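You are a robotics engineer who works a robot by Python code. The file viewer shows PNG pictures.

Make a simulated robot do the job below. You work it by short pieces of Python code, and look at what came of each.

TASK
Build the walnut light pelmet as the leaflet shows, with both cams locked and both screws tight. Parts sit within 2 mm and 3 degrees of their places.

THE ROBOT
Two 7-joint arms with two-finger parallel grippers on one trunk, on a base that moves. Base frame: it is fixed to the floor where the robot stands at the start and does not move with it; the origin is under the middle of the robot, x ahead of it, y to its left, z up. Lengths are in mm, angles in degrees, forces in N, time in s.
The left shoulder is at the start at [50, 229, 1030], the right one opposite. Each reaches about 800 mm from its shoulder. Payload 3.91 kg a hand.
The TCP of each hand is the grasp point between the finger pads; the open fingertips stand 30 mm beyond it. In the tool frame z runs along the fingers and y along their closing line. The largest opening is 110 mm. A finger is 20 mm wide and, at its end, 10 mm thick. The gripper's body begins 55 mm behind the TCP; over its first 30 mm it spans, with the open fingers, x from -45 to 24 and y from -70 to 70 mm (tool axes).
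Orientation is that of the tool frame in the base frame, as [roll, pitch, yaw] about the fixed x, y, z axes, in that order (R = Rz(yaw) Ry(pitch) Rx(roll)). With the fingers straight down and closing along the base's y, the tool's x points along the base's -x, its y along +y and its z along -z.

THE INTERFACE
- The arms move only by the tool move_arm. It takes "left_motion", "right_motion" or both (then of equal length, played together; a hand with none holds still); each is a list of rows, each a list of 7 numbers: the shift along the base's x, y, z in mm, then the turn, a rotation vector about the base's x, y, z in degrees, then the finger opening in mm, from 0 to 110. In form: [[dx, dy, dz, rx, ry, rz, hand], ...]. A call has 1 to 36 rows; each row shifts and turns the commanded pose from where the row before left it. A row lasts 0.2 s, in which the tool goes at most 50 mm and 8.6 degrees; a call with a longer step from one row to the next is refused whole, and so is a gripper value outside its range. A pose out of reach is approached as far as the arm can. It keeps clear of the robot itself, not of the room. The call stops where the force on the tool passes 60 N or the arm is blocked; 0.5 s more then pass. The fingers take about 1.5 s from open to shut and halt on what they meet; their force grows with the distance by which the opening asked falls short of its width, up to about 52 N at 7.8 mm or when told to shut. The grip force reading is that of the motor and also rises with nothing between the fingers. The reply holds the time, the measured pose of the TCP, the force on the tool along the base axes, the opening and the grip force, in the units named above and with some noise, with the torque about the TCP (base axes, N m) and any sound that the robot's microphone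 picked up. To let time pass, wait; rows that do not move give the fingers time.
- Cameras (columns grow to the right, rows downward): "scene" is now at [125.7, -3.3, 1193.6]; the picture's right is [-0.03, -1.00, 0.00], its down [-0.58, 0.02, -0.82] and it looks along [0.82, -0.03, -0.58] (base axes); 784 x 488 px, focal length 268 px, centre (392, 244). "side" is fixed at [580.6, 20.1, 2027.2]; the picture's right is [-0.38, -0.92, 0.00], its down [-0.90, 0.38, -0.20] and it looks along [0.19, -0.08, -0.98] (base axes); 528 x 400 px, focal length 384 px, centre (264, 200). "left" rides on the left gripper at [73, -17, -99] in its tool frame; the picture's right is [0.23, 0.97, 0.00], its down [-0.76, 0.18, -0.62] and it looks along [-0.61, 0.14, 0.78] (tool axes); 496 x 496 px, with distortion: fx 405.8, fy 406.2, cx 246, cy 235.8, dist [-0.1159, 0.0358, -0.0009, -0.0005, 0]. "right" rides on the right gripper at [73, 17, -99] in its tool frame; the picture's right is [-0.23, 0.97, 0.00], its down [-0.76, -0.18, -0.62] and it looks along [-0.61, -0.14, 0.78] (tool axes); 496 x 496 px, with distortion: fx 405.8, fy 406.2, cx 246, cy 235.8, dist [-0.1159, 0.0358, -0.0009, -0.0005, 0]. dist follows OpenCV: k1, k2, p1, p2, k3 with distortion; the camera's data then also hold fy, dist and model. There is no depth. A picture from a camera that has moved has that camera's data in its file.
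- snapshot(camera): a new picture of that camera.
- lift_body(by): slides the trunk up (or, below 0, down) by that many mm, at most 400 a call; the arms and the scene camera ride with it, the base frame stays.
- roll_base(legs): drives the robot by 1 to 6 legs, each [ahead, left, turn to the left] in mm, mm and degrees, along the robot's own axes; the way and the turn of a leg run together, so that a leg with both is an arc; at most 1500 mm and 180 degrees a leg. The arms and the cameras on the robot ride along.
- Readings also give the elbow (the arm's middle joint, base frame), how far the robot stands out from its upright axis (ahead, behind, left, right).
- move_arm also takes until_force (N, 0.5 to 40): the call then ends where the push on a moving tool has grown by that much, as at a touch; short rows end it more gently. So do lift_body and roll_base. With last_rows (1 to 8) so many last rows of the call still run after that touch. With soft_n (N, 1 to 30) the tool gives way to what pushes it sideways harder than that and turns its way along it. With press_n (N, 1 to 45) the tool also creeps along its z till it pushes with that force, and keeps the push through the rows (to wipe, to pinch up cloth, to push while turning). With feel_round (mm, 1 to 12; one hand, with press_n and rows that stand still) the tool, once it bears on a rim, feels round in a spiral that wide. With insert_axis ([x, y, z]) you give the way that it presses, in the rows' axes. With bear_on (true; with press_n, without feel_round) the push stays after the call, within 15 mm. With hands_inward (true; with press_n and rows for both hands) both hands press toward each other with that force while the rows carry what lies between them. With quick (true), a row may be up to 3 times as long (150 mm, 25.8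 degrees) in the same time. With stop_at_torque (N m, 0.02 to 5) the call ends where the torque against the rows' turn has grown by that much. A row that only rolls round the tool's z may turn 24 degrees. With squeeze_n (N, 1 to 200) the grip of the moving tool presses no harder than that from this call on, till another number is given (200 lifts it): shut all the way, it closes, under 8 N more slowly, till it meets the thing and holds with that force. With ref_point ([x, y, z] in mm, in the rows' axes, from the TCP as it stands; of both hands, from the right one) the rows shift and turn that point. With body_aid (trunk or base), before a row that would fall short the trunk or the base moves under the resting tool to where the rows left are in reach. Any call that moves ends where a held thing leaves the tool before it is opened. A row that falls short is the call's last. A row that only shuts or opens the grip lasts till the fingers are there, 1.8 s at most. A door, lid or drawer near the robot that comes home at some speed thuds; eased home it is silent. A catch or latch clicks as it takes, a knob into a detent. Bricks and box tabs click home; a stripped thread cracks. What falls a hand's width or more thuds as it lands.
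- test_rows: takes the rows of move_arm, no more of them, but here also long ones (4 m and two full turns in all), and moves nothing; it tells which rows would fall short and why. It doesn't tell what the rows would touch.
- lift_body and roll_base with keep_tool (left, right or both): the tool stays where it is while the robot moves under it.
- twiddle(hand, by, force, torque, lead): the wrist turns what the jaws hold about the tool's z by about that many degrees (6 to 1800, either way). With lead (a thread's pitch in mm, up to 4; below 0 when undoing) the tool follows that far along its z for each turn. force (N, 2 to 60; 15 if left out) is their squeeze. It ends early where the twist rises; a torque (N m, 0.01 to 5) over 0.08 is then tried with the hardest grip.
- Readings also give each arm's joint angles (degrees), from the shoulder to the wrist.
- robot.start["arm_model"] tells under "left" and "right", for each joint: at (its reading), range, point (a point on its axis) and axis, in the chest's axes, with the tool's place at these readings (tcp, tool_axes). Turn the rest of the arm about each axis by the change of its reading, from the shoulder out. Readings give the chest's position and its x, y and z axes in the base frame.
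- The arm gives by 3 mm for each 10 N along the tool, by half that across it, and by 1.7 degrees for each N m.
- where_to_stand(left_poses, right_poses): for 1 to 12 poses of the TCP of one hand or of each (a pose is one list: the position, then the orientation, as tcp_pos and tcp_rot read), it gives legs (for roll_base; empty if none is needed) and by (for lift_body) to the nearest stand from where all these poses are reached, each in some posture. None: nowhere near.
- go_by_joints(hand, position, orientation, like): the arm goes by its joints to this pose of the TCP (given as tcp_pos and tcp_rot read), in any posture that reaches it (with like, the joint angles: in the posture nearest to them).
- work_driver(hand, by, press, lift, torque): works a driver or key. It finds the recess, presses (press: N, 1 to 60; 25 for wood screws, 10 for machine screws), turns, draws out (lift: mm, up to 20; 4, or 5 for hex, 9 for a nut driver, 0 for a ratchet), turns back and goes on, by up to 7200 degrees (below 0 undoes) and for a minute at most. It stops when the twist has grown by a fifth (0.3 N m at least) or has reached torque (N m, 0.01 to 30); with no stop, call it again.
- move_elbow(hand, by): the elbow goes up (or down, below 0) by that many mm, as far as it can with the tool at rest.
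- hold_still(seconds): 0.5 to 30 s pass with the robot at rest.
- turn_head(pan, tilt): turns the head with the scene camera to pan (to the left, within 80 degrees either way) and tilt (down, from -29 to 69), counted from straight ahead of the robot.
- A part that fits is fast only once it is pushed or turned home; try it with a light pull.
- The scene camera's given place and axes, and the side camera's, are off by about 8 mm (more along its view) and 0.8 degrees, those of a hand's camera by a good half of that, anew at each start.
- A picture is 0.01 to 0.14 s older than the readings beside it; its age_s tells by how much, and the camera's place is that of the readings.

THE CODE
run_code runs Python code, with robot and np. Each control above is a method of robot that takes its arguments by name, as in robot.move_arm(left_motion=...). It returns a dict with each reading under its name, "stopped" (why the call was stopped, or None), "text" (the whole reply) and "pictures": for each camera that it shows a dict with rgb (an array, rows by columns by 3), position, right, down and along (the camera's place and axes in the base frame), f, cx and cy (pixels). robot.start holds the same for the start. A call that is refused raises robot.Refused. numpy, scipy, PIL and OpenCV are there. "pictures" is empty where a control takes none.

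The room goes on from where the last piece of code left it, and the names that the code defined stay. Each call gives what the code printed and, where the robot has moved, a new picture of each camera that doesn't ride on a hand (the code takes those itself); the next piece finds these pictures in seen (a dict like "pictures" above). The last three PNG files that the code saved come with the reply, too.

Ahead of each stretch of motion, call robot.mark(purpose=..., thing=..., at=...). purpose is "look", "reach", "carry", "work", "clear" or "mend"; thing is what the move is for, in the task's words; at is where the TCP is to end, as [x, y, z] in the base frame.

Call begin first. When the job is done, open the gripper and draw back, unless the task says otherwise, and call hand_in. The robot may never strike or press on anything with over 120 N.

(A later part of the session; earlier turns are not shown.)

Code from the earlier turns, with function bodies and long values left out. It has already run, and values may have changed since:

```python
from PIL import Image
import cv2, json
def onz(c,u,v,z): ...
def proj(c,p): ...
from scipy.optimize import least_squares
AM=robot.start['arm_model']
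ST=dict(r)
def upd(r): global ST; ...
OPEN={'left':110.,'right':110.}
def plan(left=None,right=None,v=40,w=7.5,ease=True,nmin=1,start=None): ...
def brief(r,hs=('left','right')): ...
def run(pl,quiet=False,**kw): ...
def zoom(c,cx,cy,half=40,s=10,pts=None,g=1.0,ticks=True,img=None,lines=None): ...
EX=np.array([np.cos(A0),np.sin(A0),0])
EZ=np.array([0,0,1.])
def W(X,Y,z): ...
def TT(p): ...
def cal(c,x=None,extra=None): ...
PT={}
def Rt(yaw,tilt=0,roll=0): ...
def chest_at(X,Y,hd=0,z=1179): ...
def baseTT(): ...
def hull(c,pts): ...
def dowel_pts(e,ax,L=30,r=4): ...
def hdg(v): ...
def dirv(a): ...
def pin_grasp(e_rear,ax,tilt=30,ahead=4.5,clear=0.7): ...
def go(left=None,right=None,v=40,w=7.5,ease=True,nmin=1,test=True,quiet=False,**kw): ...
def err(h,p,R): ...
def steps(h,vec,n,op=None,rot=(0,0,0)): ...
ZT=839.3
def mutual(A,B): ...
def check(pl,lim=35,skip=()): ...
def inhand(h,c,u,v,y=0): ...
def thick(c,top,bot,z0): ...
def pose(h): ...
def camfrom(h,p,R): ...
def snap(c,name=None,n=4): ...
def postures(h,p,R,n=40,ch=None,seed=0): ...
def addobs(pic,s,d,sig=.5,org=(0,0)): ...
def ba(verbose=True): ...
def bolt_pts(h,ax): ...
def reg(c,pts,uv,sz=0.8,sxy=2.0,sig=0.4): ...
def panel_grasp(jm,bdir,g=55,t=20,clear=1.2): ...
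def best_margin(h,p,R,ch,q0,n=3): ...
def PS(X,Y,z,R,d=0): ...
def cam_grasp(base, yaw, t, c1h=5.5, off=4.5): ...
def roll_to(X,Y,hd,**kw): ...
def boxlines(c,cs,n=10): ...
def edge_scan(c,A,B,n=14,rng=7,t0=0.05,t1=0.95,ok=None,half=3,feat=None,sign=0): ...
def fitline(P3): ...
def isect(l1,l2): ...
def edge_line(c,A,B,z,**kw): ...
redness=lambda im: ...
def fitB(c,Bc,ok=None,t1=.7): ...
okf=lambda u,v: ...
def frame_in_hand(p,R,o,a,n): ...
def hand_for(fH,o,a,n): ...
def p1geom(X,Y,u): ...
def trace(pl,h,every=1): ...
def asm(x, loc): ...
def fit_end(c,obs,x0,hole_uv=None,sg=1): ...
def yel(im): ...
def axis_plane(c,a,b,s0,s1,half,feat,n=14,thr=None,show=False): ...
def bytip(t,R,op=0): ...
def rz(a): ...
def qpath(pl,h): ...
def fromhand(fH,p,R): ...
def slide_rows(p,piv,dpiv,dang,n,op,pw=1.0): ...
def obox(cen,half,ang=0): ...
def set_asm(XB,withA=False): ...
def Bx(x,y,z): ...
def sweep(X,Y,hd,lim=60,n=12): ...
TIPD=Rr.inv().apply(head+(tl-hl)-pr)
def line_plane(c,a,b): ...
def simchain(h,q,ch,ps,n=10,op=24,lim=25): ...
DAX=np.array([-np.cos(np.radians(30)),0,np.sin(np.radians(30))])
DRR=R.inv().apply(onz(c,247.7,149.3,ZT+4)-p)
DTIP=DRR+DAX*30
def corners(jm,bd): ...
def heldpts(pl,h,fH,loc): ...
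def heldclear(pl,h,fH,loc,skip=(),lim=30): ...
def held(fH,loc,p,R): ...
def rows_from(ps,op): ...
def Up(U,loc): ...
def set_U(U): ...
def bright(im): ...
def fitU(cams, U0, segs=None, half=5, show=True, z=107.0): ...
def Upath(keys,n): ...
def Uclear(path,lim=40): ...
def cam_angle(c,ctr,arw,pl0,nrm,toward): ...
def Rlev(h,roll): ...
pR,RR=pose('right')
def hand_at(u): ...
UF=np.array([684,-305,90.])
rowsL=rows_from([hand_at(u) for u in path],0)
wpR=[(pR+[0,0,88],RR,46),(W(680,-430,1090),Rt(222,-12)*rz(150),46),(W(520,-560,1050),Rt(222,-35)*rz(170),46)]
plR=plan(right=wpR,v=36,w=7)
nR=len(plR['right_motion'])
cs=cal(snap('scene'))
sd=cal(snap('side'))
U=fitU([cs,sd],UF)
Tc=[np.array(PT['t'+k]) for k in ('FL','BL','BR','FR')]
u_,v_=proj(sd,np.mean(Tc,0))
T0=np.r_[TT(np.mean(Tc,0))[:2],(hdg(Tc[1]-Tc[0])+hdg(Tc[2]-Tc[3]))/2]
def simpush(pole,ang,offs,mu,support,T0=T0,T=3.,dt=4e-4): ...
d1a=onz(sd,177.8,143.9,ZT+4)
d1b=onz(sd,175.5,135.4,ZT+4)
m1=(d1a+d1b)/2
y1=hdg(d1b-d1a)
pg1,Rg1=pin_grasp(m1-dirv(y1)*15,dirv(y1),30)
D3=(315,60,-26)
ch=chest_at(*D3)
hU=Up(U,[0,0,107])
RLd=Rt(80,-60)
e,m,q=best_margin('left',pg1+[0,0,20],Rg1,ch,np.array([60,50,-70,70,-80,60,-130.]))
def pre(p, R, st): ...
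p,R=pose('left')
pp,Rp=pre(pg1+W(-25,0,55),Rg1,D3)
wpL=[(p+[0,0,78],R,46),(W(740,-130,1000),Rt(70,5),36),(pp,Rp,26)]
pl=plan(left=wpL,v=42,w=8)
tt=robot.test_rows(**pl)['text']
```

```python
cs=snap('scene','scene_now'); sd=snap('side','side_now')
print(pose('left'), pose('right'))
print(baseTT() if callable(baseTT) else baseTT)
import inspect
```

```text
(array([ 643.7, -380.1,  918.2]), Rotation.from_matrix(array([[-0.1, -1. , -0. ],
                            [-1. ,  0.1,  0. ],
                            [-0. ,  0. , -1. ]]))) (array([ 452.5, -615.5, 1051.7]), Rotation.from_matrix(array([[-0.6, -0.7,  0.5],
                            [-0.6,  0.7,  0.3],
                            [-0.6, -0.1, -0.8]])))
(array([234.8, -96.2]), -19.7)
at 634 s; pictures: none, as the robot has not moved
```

```python
Image.fromarray(cs['rgb']).resize((1568,976),Image.BICUBIC).save('scene_now.png')
Image.fromarray(sd['rgb']).resize((1320,1000),Image.BICUBIC).save('side_now.png')
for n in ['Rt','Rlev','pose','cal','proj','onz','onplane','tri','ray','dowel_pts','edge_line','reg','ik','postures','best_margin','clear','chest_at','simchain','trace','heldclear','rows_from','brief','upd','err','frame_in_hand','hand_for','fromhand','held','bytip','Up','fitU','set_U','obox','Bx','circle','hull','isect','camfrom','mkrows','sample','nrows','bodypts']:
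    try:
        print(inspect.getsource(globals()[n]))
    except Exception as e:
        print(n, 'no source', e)
```

```text
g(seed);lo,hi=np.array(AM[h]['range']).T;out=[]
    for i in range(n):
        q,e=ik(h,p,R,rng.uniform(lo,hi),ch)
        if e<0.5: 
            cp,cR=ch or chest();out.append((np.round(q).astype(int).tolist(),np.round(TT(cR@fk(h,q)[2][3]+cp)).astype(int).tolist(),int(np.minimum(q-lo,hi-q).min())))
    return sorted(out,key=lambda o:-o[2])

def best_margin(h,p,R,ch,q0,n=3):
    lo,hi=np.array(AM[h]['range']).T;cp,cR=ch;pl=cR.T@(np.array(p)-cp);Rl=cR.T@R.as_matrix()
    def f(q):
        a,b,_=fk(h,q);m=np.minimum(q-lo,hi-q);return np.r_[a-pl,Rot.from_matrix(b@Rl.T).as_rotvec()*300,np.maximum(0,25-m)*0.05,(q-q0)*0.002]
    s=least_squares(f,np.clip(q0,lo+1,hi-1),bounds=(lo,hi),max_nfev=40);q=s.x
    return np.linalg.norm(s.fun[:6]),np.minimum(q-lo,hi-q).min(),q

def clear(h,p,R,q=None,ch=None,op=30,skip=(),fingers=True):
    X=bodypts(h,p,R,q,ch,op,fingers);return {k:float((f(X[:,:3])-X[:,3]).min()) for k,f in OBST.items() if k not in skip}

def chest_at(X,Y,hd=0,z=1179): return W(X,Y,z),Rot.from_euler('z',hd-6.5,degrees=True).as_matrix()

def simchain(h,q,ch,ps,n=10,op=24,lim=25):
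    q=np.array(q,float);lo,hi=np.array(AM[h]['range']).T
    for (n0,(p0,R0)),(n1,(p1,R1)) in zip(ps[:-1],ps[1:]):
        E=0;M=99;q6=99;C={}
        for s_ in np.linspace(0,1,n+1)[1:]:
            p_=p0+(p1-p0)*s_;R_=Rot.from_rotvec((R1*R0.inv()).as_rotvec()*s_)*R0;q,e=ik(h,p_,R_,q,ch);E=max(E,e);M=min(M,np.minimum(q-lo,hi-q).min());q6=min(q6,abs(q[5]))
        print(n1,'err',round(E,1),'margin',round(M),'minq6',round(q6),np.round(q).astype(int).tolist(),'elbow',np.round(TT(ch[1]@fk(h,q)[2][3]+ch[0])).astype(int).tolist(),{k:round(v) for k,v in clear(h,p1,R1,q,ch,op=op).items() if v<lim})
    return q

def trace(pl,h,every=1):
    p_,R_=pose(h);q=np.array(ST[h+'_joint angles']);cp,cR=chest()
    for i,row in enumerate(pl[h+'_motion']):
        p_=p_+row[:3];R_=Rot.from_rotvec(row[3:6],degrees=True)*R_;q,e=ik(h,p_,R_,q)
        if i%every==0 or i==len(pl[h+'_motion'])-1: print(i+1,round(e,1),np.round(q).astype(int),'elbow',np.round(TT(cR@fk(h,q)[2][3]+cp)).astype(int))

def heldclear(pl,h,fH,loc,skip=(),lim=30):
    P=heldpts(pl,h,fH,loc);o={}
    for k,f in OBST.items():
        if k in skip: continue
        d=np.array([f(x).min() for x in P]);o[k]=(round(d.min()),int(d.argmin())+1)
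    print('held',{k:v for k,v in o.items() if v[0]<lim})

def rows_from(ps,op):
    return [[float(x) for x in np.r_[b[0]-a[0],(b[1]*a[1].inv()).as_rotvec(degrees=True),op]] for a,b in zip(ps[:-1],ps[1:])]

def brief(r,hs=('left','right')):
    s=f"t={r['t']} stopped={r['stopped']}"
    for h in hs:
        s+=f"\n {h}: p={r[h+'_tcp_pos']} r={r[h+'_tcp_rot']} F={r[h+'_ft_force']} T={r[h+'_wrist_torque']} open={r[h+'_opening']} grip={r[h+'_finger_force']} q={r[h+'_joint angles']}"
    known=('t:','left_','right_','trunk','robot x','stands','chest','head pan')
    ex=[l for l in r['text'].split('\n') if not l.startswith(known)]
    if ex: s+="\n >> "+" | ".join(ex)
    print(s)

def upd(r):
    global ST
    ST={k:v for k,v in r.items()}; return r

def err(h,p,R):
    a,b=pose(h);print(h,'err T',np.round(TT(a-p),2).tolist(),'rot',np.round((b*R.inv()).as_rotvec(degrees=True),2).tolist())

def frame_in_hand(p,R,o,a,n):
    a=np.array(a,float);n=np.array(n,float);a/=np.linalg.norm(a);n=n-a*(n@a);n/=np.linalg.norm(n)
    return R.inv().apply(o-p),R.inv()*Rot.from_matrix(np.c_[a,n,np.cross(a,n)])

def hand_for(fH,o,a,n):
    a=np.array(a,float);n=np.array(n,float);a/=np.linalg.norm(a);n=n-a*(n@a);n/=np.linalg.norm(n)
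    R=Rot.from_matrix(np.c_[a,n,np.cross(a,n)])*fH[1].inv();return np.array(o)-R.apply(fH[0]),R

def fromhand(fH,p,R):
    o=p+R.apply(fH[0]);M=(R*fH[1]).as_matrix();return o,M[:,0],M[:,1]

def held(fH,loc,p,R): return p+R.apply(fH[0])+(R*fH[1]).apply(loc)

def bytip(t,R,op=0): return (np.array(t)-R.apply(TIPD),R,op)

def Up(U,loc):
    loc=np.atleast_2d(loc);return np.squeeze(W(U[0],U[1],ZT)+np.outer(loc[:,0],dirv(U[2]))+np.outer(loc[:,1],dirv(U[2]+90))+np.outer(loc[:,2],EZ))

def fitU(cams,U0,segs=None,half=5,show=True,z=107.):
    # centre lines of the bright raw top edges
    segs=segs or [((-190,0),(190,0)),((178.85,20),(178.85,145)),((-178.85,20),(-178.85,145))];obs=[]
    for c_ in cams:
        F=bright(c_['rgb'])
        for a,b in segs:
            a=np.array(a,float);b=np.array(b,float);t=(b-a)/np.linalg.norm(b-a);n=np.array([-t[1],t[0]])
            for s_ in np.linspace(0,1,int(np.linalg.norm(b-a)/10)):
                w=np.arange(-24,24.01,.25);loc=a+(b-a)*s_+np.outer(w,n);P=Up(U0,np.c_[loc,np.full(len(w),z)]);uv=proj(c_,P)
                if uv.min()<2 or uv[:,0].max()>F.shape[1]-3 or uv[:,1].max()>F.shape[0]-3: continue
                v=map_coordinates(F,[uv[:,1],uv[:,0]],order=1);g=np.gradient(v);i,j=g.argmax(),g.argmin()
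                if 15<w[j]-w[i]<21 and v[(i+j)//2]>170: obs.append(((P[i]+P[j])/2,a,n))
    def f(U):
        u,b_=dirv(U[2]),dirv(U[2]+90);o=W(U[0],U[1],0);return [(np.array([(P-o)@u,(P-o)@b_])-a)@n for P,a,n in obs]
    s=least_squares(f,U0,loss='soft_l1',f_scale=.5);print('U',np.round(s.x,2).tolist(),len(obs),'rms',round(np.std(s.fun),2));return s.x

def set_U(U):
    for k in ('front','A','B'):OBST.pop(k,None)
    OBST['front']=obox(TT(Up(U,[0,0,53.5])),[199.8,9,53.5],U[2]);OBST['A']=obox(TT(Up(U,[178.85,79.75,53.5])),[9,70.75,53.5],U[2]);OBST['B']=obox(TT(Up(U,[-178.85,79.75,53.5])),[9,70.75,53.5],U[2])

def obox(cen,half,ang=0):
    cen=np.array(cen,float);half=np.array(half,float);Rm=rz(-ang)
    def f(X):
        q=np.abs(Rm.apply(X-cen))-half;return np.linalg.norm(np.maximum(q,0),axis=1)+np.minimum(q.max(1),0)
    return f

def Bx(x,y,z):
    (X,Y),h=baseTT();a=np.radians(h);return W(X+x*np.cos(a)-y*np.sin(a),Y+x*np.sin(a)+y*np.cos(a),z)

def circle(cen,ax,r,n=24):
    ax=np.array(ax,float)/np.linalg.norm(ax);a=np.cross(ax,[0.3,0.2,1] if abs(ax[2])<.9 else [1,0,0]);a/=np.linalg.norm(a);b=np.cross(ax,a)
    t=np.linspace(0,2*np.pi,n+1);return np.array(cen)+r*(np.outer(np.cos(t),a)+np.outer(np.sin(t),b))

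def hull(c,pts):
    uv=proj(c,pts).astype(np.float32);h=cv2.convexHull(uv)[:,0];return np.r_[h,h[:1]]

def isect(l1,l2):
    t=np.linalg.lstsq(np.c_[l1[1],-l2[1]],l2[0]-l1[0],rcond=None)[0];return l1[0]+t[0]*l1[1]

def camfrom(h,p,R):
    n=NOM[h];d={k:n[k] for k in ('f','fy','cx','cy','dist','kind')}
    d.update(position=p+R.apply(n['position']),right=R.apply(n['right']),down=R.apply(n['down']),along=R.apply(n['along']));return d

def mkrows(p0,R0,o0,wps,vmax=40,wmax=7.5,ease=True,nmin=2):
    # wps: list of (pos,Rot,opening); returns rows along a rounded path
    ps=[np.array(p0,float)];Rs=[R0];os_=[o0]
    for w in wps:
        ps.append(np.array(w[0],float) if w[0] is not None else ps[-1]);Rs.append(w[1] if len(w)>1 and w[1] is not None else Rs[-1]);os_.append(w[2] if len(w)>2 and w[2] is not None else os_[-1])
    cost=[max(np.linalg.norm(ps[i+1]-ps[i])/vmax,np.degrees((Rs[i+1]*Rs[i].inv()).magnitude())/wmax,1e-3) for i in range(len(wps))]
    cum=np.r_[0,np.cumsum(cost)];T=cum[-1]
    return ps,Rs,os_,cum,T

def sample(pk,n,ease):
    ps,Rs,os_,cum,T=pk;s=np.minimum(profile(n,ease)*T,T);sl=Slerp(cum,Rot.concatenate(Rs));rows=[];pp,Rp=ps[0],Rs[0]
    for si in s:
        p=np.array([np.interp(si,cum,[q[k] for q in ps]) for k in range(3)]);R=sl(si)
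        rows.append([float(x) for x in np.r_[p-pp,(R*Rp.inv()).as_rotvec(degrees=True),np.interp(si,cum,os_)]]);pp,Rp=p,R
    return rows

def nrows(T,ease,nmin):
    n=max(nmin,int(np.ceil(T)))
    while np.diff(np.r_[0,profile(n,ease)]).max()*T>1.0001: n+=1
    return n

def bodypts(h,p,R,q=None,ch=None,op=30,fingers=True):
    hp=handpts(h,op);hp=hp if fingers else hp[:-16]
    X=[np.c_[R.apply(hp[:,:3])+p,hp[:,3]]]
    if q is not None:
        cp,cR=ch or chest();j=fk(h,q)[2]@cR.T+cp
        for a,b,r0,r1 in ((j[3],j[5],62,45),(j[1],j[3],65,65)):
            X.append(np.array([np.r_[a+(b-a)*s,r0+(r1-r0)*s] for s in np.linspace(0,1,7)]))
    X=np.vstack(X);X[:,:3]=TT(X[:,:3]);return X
at 634 s; pictures: scene_now.png, side_now.png
```

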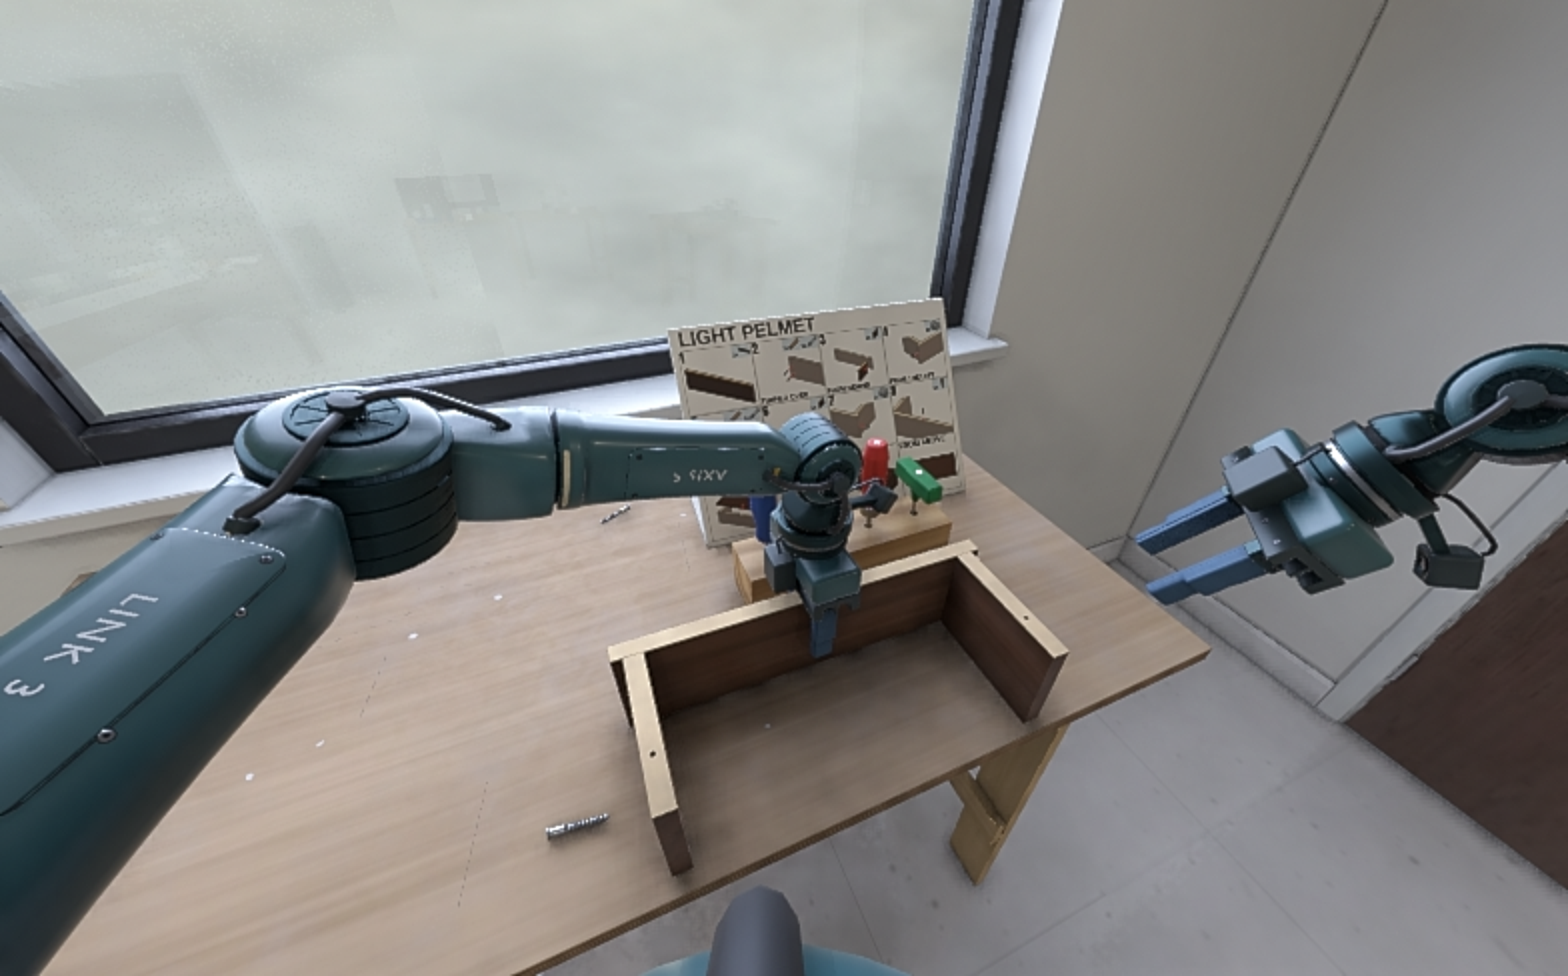

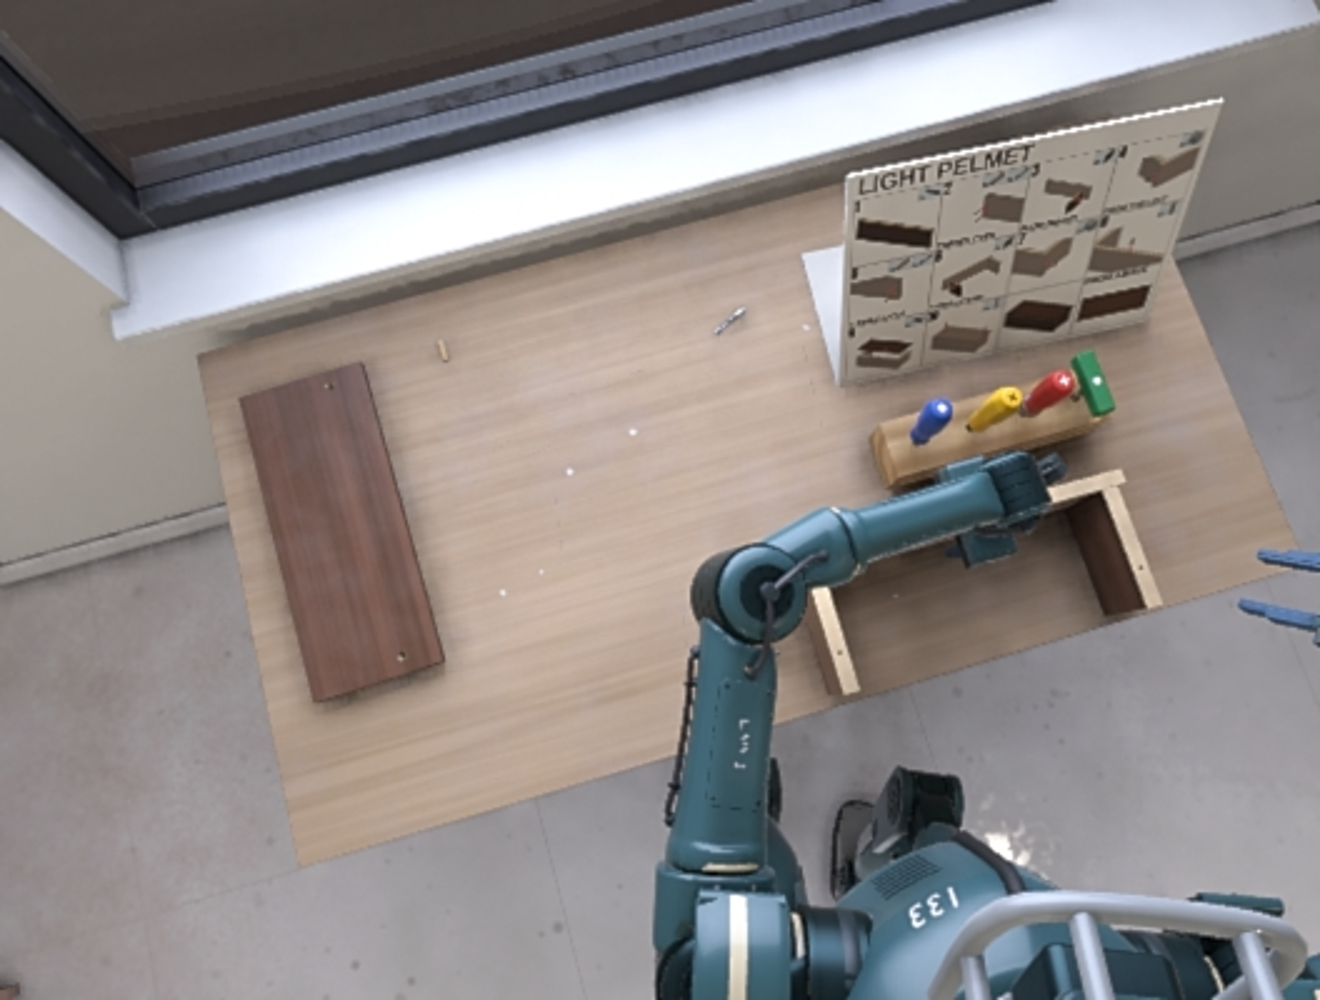

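```python
print(TT(m1),y1,TT(pg1),[ (TT(w[0]).round(), w[2]) for w in wpL], D3)
print(AM['left']['range'],AM['right']['range'])
```

```text
[1088.3  233.4  843.3] 1.203129802265743 [1071.5  233.   871. ] [(array([ 683., -305.,  996.]), 46), (array([ 740., -130., 1000.]), 36), (array([943., 156., 926.]), 26)] (315, 60, -26)
[[-66.0, 170.0], [-23.0, 147.0], [-147.0, 147.0], [2.0, 144.0], [-164.0, 164.0], [-115.0, 115.0], [-172.0, 172.0]] [[-66.0, 170.0], [-23.0, 147.0], [-147.0, 147.0], [2.0, 144.0], [-164.0, 164.0], [-115.0, 115.0], [-172.0, 172.0]]
at 634 s; pictures: none, as the robot has not moved
```

```python
print(DAX,DTIP,DRR,TIPD,TT(hU))
q0=np.array(ST['left_joint angles'])
for st in [(315,60,-26),(315,40,-26),(315,25,-26),(315,25,-28),(318,10,-26),(315,30,-22),(315,30,-30)]:
    ch=chest_at(*st);o=[]
    for nm,(p,R) in (('pick',(pg1,Rg1)),('hov',(pg1+20*EZ,Rg1)),('press80',(hU+EZ*(12+30),Rt(80,0))),('press90',(hU+EZ*(12+30),Rt(90,0))),('pressHi',(hU+EZ*(30+30),Rt(80,0))),('ins',(hU+EZ*3.5-Rt(80,-60).apply(DTIP),Rt(80,-60)))):
        e,m,q=best_margin('left',p,R,ch,q0);o.append((nm,round(e,1),round(m)))
    print(st,o)
```

```text
[-0.9  0.   0.5] [-13.1   0.   38.7] [12.9  0.  23.7] [ -1.8  -0.1 145.1] [ 682.7 -304.5  946.3]
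(315, 60, -26) [('pick', np.float64(0.0), 25), ('hov', np.float64(0.0), 25), ('press80', np.float64(2.2), 0), ('press90', np.float64(2.2), 0), ('pressHi', np.float64(2.3), 0), ('ins', np.float64(0.0), 40)]
(315, 40, -26) [('pick', np.float64(0.0), 25), ('hov', np.float64(0.0), 25), ('press80', np.float64(0.0), 5), ('press90', np.float64(0.0), 5), ('pressHi', np.float64(0.0), 5), ('ins', np.float64(0.0), 44)]
(315, 25, -26) [('pick', np.float64(0.0), 25), ('hov', np.float64(0.0), 25), ('press80', np.float64(0.0), 9), ('press90', np.float64(0.0), 9), ('pressHi', np.float64(0.0), 9), ('ins', np.float64(0.0), 45)]
(315, 25, -28) [('pick', np.float64(0.0), 25), ('hov', np.float64(0.0), 25), ('press80', np.float64(0.0), 13), ('press90', np.float64(0.0), 13), ('pressHi', np.float64(0.0), 13), ('ins', np.float64(0.0), 43)]
(318, 10, -26) [('pick', np.float64(0.0), 25), ('hov', np.float64(0.0), 25), ('press80', np.float64(0.0), 13), ('press90', np.float64(0.0), 13), ('pressHi', np.float64(0.0), 13), ('ins', np.float64(0.0), 41)]
(315, 30, -22) [('pick', np.float64(0.0), 25), ('hov', np.float64(0.0), 26), ('press80', np.float64(0.0), 1), ('press90', np.float64(0.0), 1), ('pressHi', np.float64(0.0), 1), ('ins', np.float64(0.0), 40)]
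(315, 30, -30) [('pick', np.float64(0.0), 25), ('hov', np.float64(0.0), 25), ('press80', np.float64(0.0), 15), ('press90', np.float64(0.0), 15), ('pressHi', np.float64(0.0), 15), ('ins', np.float64(0.0), 42)]
at 634 s; pictures: none, as the robot has not moved
```

```python
D3=(312,25,-28)
pp,Rp=pre(pg1+55*EZ,Rg1,D3)
p0,R0=pose('left')
wpL=[(p0+78*EZ,R0,46),(W(740,-130,1000),wpL[1][1],36),(pp,Rp,26)]
print(TT(pp),hdg(Rp.apply([0,0,1])))
pl=plan(left=wpL,v=45,w=8)
check(pl);print(qpath(pl,'left'));trace(pl,'left',3)
print(robot.test_rows(**pl)['text'])
```

```text
[956.3 219.3 926. ] 9.503129802265756
18 rows; near: {('left', 'blue'): (26, 1), ('left', 'front'): (14, 2)} end q {'left': [97, 63, -119, 71, -101, 47, -134]}
{'err': np.float64(0.0), 'minq6': 47, 'maxstep': 12, 'margin': 24, 'end': [97, 63, -119, 71, -101, 47, -134]}
1 0.0 [  93    1 -106   70  -81   76   -3] elbow [ 648  -15 1192]
4 0.0 [ 100   10 -103   79  -78   82   -9] elbow [ 659   33 1231]
7 0.0 [ 103   30 -106   93  -81   84  -29] elbow [ 663  137 1238]
10 0.0 [ 104   43 -112   95  -93   81  -56] elbow [ 646  210 1230]
13 0.0 [ 104   55 -117   92 -103   71  -86] elbow [ 619  268 1216]
16 0.0 [ 100   63 -119   78 -105   53 -120] elbow [ 598  300 1197]
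18 0.0 [  97   63 -119   71 -101   47 -134] elbow [ 596  302 1190]
every row is in reach
at 634 s; pictures: scene, side
```

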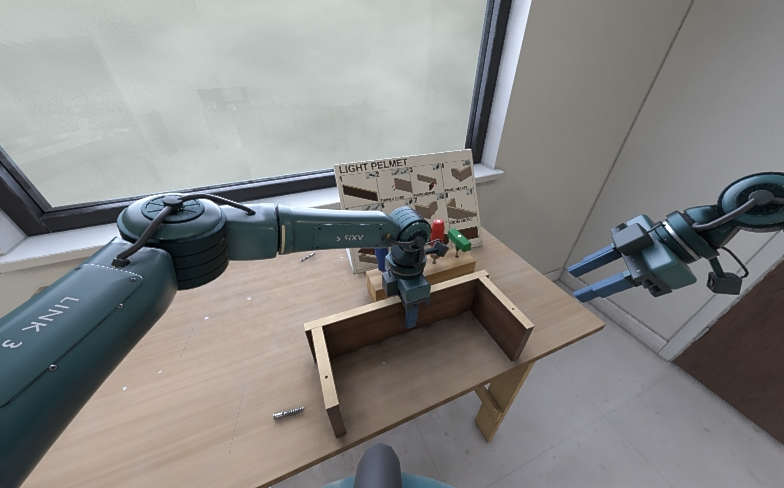

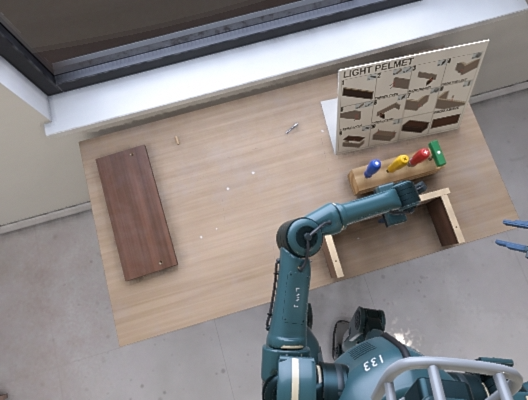

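```python
robot.mark(purpose='reach',thing='dowel',at=[float(x) for x in pg1+20*EZ])
r=run(pl)
m=sweep(*D3)
if not r['stopped'] and m>20:
    r=roll_to(*D3)
```

```text
t=638.7 stopped=None
 left: p=[974.9, 110.0, 922.5] r=[-179.3, 30.2, -176.8] F=[0.1, 0.1, 0.7] T=[0.0, -0.02, -0.03] open=26.0 grip=0.1 q=[95.7, 63.7, -117.5, 70.7, -101.8, 46.1, -134.2]
 >> left joints allow a turn about the tool's z of: [40.0, -310.0] | stops so far: 1
sweep {('left', 'table'): (52, 0.0)}
t=640.7 stopped=None
 left: p=[1090.9, 107.3, 922.1] r=[-179.4, 30.1, 174.5] F=[-0.7, -0.5, -0.1] T=[-0.02, 0.01, 0.01] open=26.0 grip=0.1 q=[95.7, 63.6, -117.4, 70.7, -101.8, 46.1, -134.2]
 right: p=[468.1, -532.9, 1052.5] r=[-173.6, 34.1, -141.0] F=[-0.2, 0.4, -0.4] T=[0.04, 0.0, 0.01] open=45.8 grip=0.1 q=[117.1, 85.6, -113.4, 109.5, -63.9, 66.2, 127.4]
 >> stops so far: 1
base (array([314.2,  25.4]), -28.299999999999997)
at 641 s; pictures: scene, side
```

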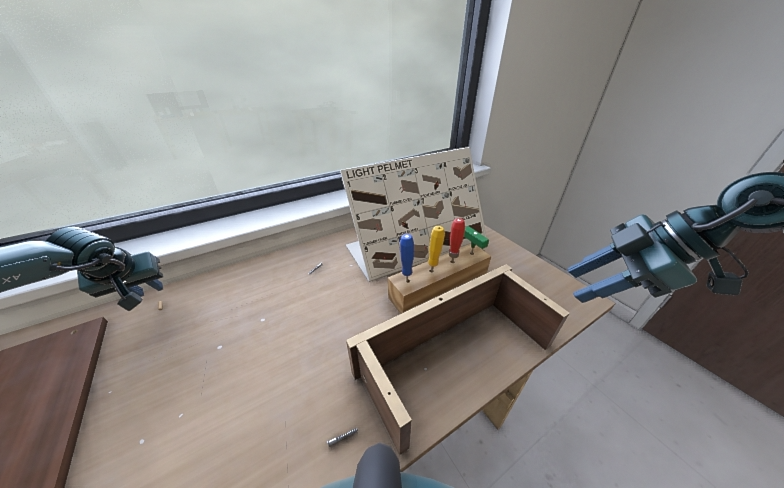

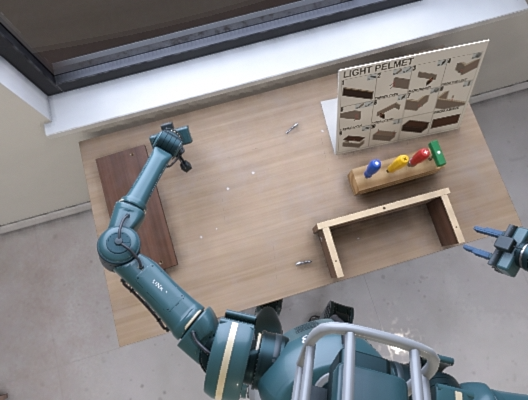

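```python
cl=cal(snap('left','L_dow1a',6));cs=cal(snap('scene','S_d3',6));sd=cal(snap('side','T_d3',6))
ax=dirv(y1);e0=m1-15*ax
uv=proj(cl,m1);print(uv)
Image.fromarray(zoom(cl,uv[0],uv[1],50,9,lines=[hull(cl,dowel_pts(e0,ax))])).save('a.png')
Image.fromarray(cl['rgb']).save('b.png')
U1=fitU([sd],U);U2=fitU([cs],U);U3=fitU([cs,sd],U)
```

```text
[263.2  68.7]
zoom origin 213 19 scale 9
U [682.64, -304.89, 89.82] 61 rms 0.56
U [682.75, -303.61, 89.8] 58 rms 0.42
U [682.69, -304.16, 89.81] 119 rms 0.65
at 641 s; pictures: a.png, b.png
```

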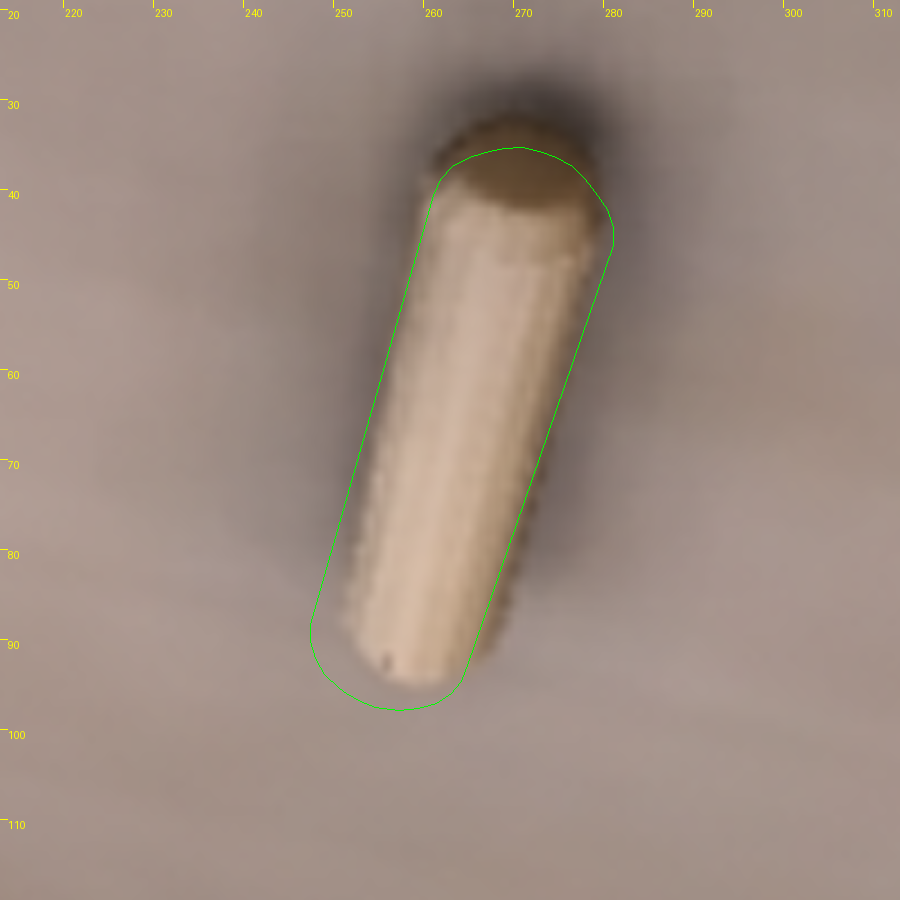

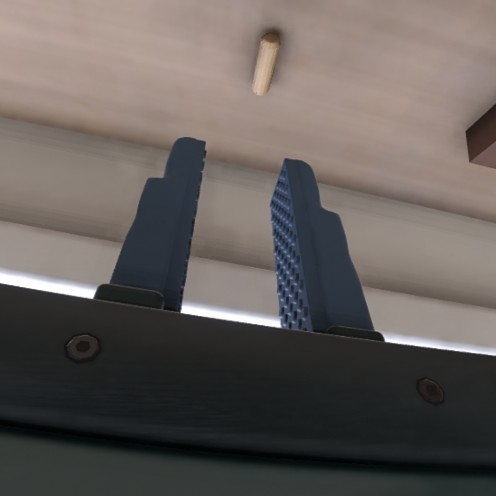

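```python
def fit_pin(c,pts,e0,yaw,fn=dowel_pts,z=ZT+4):
    def f(x):
        H=hull(c,fn(W(x[0],x[1],z),dirv(x[2]))).astype(np.float32)
        return [cv2.pointPolygonTest(H.reshape(-1,1,2),(float(u),float(v)),True) for u,v in pts]
    s=least_squares(f,np.r_[TT(e0)[:2],yaw],diff_step=None,x_scale=1,jac='3-point',method='trf') if False else None
    from scipy.optimize import minimize
    s=minimize(lambda x:np.sum(np.square(f(x))),np.r_[TT(e0)[:2],yaw],method='Nelder-Mead',options=dict(xatol=.01,fatol=1e-4,initial_simplex=np.r_[TT(e0)[:2],yaw]+np.r_[np.zeros((1,3)),np.eye(3)*2]))
    print(np.round(s.x,2),np.round(f(s.x),1));return W(s.x[0],s.x[1],z),s.x[2]
pts=[(259.8,42),(255.5,62),(251,86),(279.7,45),(274.5,67),(269.5,88),(270,31.5),(259,95)]
e1,y1=fit_pin(cl,pts,e0,y1);ax=dirv(y1)
Image.fromarray(zoom(cl,uv[0],uv[1],50,9,lines=[hull(cl,dowel_pts(e1,ax))])).save('a.png')
pg1,Rg1=pin_grasp(e1,ax);print(TT(pg1),TT(pose('left')[0]))
```

```text
[1071.4  232.3    5.2] [ 0.3 -0.2 -0.1  0.3  0.  -0.2  0.3  0.4]
zoom origin 213 19 scale 9
[1069.6  232.1  871. ] [1071.3  229.8  922.2]
at 641 s; pictures: a.png
```

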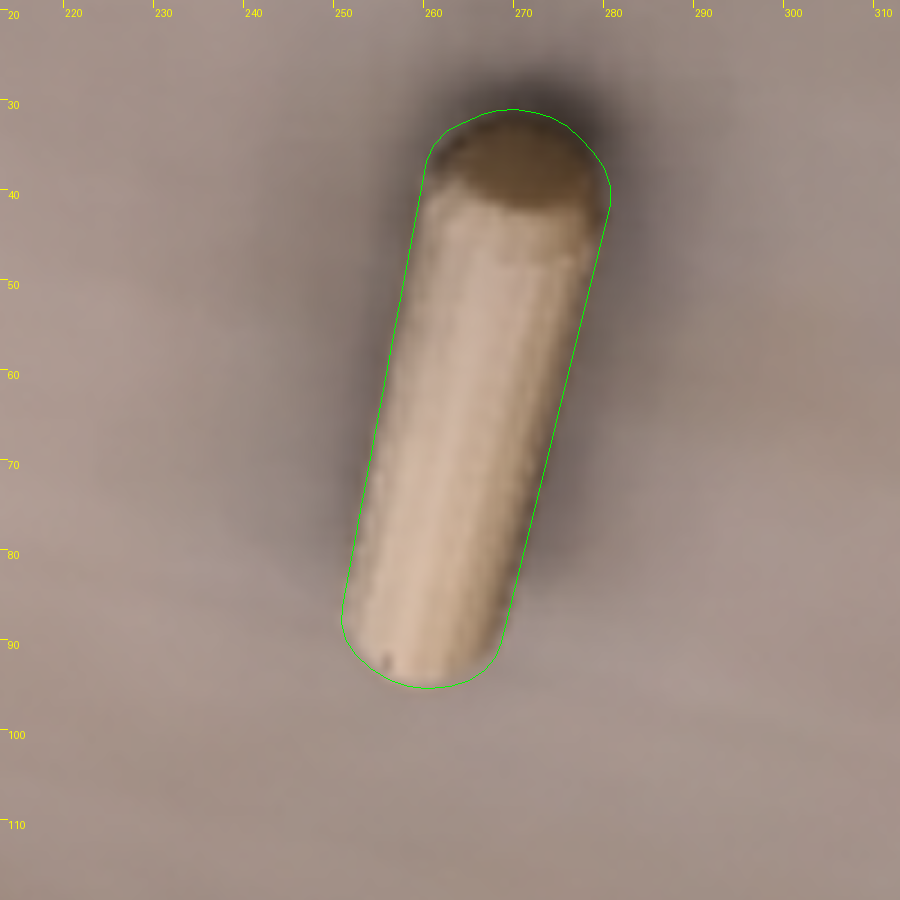

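```python
robot.mark(purpose='reach',thing='dowel',at=[float(x) for x in pg1])
r=go(left=[(pg1+9*EZ,Rg1,22)],v=15,nmin=4)
err('left',pg1+9*EZ,Rg1)
cl=cal(snap('left','L_dow1b',6));uv=proj(cl,e1+15*ax)
Image.fromarray(zoom(cl,uv[0],uv[1],60,8,lines=[hull(cl,dowel_pts(e1,ax))])).save('a.png')
```

```text
t=642.0 stopped=None
 left: p=[1089.6, 110.0, 881.7] r=[179.9, 29.9, 178.8] F=[0.1, 0.0, 0.3] T=[0.01, 0.0, 0.01] open=22.8 grip=0.0 q=[90.4, 60.7, -118.4, 67.6, -104.9, 43.0, -126.0]
 >> left joints allow a turn about the tool's z of: [40.0, -300.0] | stops so far: 1
left err T [0.35, 0.95, 0.86] rot [-0.01, 0.09, 0.09]
zoom origin 180 88 scale 8
at 642 s; pictures: scene, side, a.png
```

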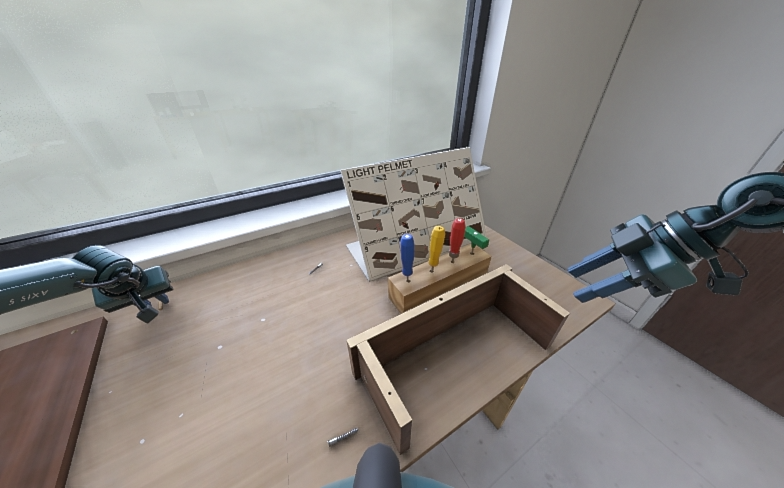

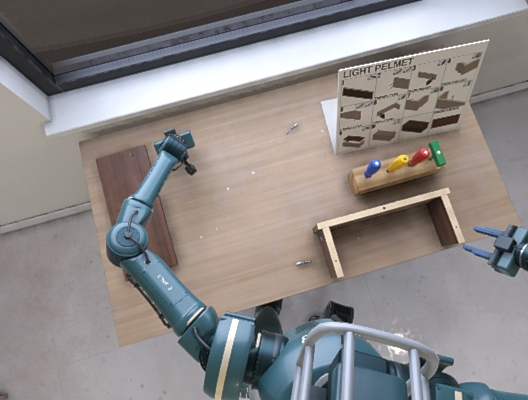

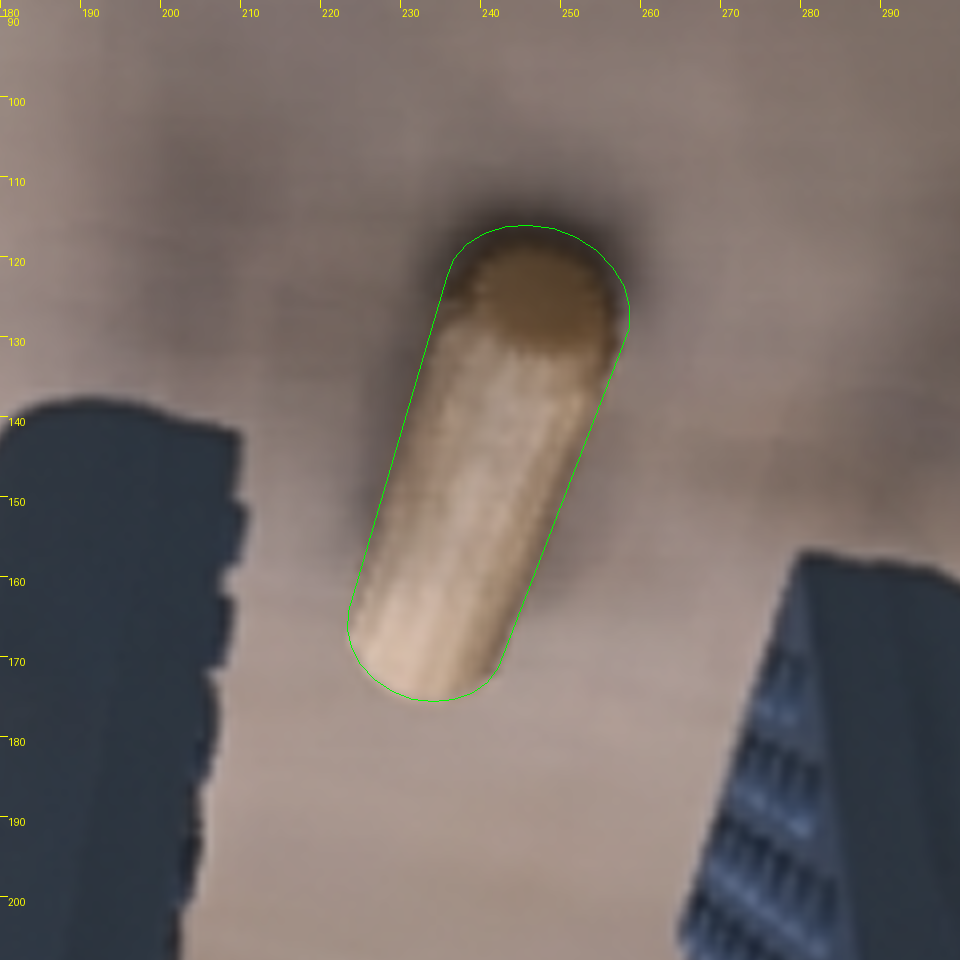

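```python
p0,R0=pose('left');d=pg1-p0;d[2]=0
rows=steps('left',d-7*EZ,2,18)+steps('left',-7*EZ,5,18)
r=upd(robot.move_arm(left_motion=rows,until_force=3));OPEN['left']=18;brief(r,['left']);print(TT(pose('left')[0]),TT(pg1))
```

```text
t=643.8 stopped=stopped in row 7 (left hand): the force on the tool changed by as much as was asked; the commanded pose now lies on the row's line, as far along as the tool got
 left: p=[1091.6, 110.0, 871.5] r=[179.9, 29.9, 178.8] F=[-0.1, 0.0, -0.2] T=[-0.01, -0.01, 0.0] open=17.5 grip=0.2 q=[89.0, 59.9, -118.4, 66.6, -105.0, 41.8, -125.6]
 >> left joints allow a turn about the tool's z of: [50.0, -300.0] | stops so far: 1 | stopped in row 7 (left hand): the force on the tool changed by as much as was asked; the commanded pose now lies on the row's line, as far along as the tool got
[1071.3  233.1  870.9] [1069.6  232.1  871. ]
at 644 s; pictures: scene, side
```

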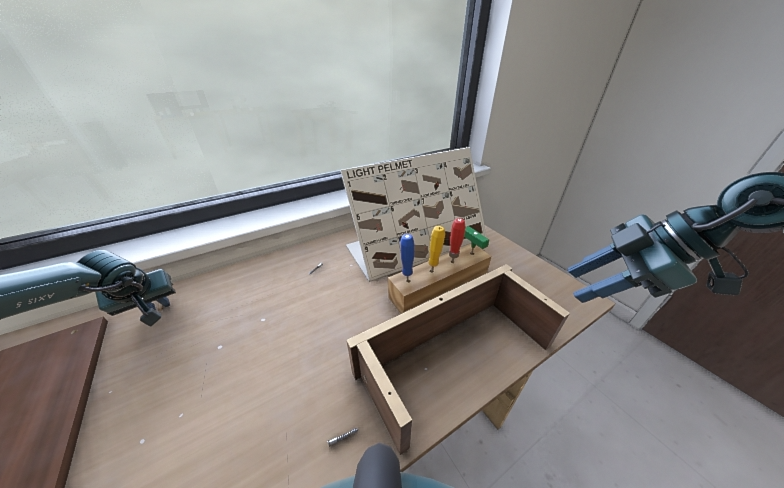

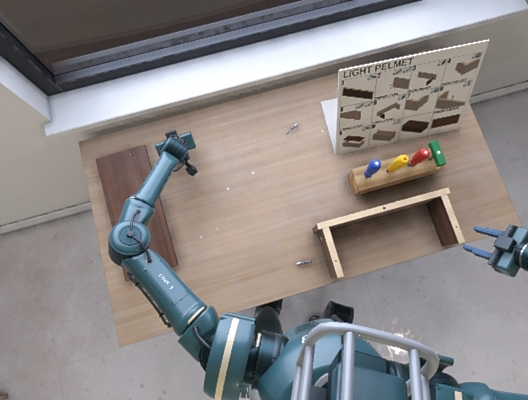

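```python
p0,R0=pose('left');d=pg1-p0;d[2]=0.1
r=upd(robot.move_arm(left_motion=steps('left',d,1,14)+steps('left',[0,0,0],2,0),squeeze_n=40));OPEN['left']=0;brief(r,['left']);print(TT(pose('left')[0]),TT(pg1))
cl=cal(snap('left','L_dow1c',6));p0,R0=pose('left')
er=p0+R0.apply(DRR);a_=R0.apply(DAX)
uv=proj(cl,er+15*a_)
Image.fromarray(zoom(cl,uv[0],uv[1],60,8,lines=[hull(cl,dowel_pts(er,a_))])).save('a.png')
```

```text
t=645.3 stopped=None
 left: p=[1087.4, 108.5, 870.1] r=[179.9, 29.9, 178.8] F=[0.2, 0.3, -0.7] T=[0.01, 0.01, 0.01] open=6.3 grip=36.9 q=[89.2, 60.1, -118.5, 67.4, -105.7, 42.0, -124.7]
 >> left joints allow a turn about the tool's z of: [50.0, -300.0] | stops so far: 1
[1069.   231.6  870.4] [1069.6  232.1  871. ]
zoom origin 179 112 scale 8
at 645 s; pictures: scene, side, a.png
```

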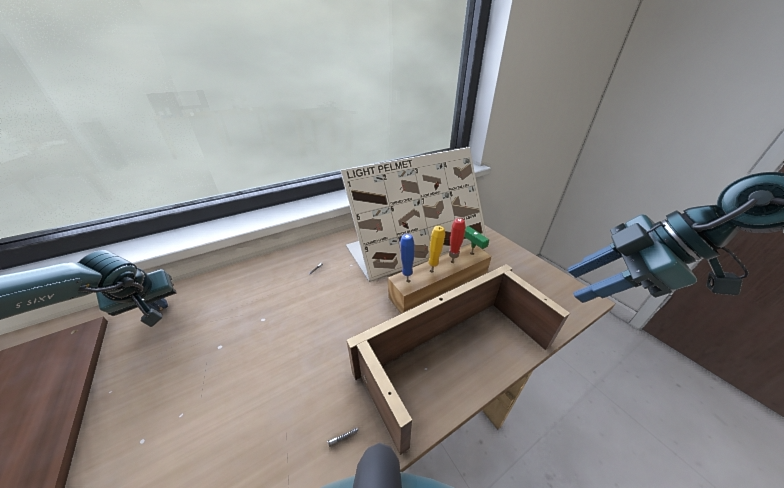

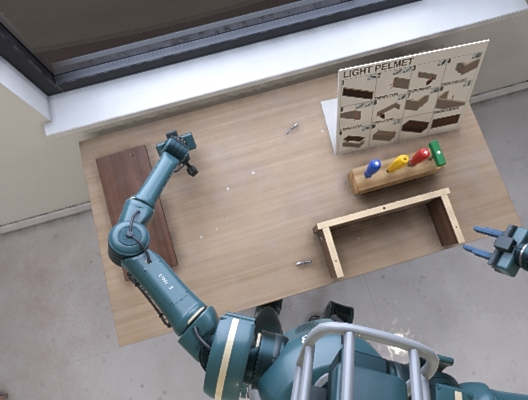

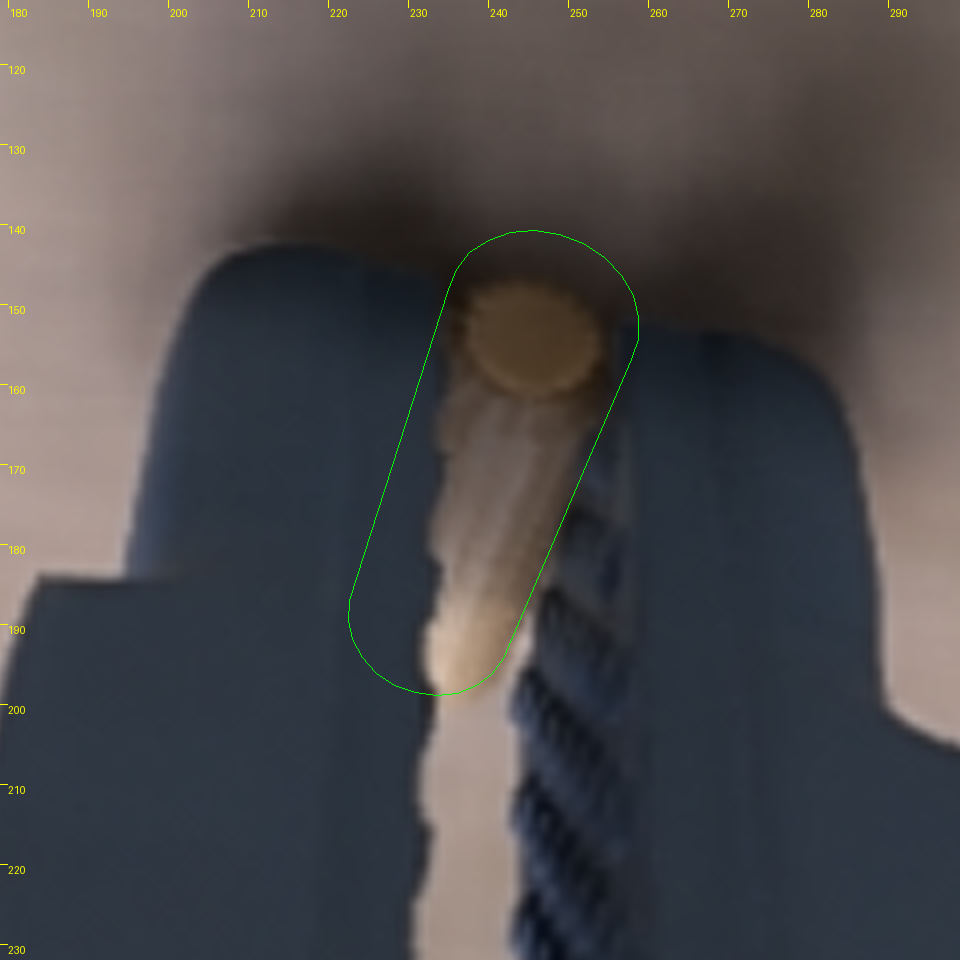

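```python
p0,R0=pose('left')
er=onz(cl,245.7,154.3,ZT+4);print(R0.inv().apply(er-p0),R0.inv().apply(e1-p0))
DRR1=np.array([12.0,0.1,23.7]);DRR1=(R0.inv().apply(er-p0)+R0.inv().apply(e1-p0))/2;DRR1[1]=0
DTIP1=DRR1+30*np.array(DAX);print(DRR1,DTIP1)
U=U3.copy();set_U(U);hU=Up(U,[0,0,107])
Ri=Rt(82,-60);pi_=hU+3.5*EZ-Ri.apply(DTIP1)
plook=pi_+dirv(82)*45+20*EZ
wp=[(p0+60*EZ-30*EX,R0,0),(W(850,30,1010),Rt(45,-15),0),(plook+dirv(82)*50+25*EZ,Rt(78,-52),0),(plook,Ri,0)]
pl=plan(left=wp,v=45,w=8);check(pl);print(qpath(pl,'left'));trace(pl,'left',3);print(robot.test_rows(**pl)['text'])
```

```text
[10.1  0.  25.5] [11.3  0.4 24.8]
[10.7  0.  25.1] [-15.3   0.   40.1]
19 rows; near: {('left', 'table'): (12, 1), ('left', 'front'): (33, 19)} end q {'left': [84, 35, -99, 111, -116, 21, 19]}
{'err': np.float64(0.0), 'minq6': 21, 'maxstep': 20, 'margin': 28, 'end': [84, 35, -99, 111, -116, 21, 19]}
1 0.0 [  91   62 -119   70 -107   44 -124] elbow [ 733  359 1174]
4 0.0 [ 101   66 -116   86 -104   62 -114] elbow [ 718  381 1199]
7 0.0 [ 104   61 -112   91  -87   76  -94] elbow [ 732  356 1214]
10 0.0 [ 104   56 -108   94  -70   79  -73] elbow [ 744  331 1222]
13 0.0 [ 101   53 -104  104  -64   60  -50] elbow [ 752  315 1214]
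16 0.0 [  99   44 -106  114  -76   31  -17] elbow [ 765  271 1213]
19 0.0 [  84   35  -99  111 -116   21   19] elbow [ 773  221 1151]
every row is in reach
at 645 s; pictures: scene, side
```

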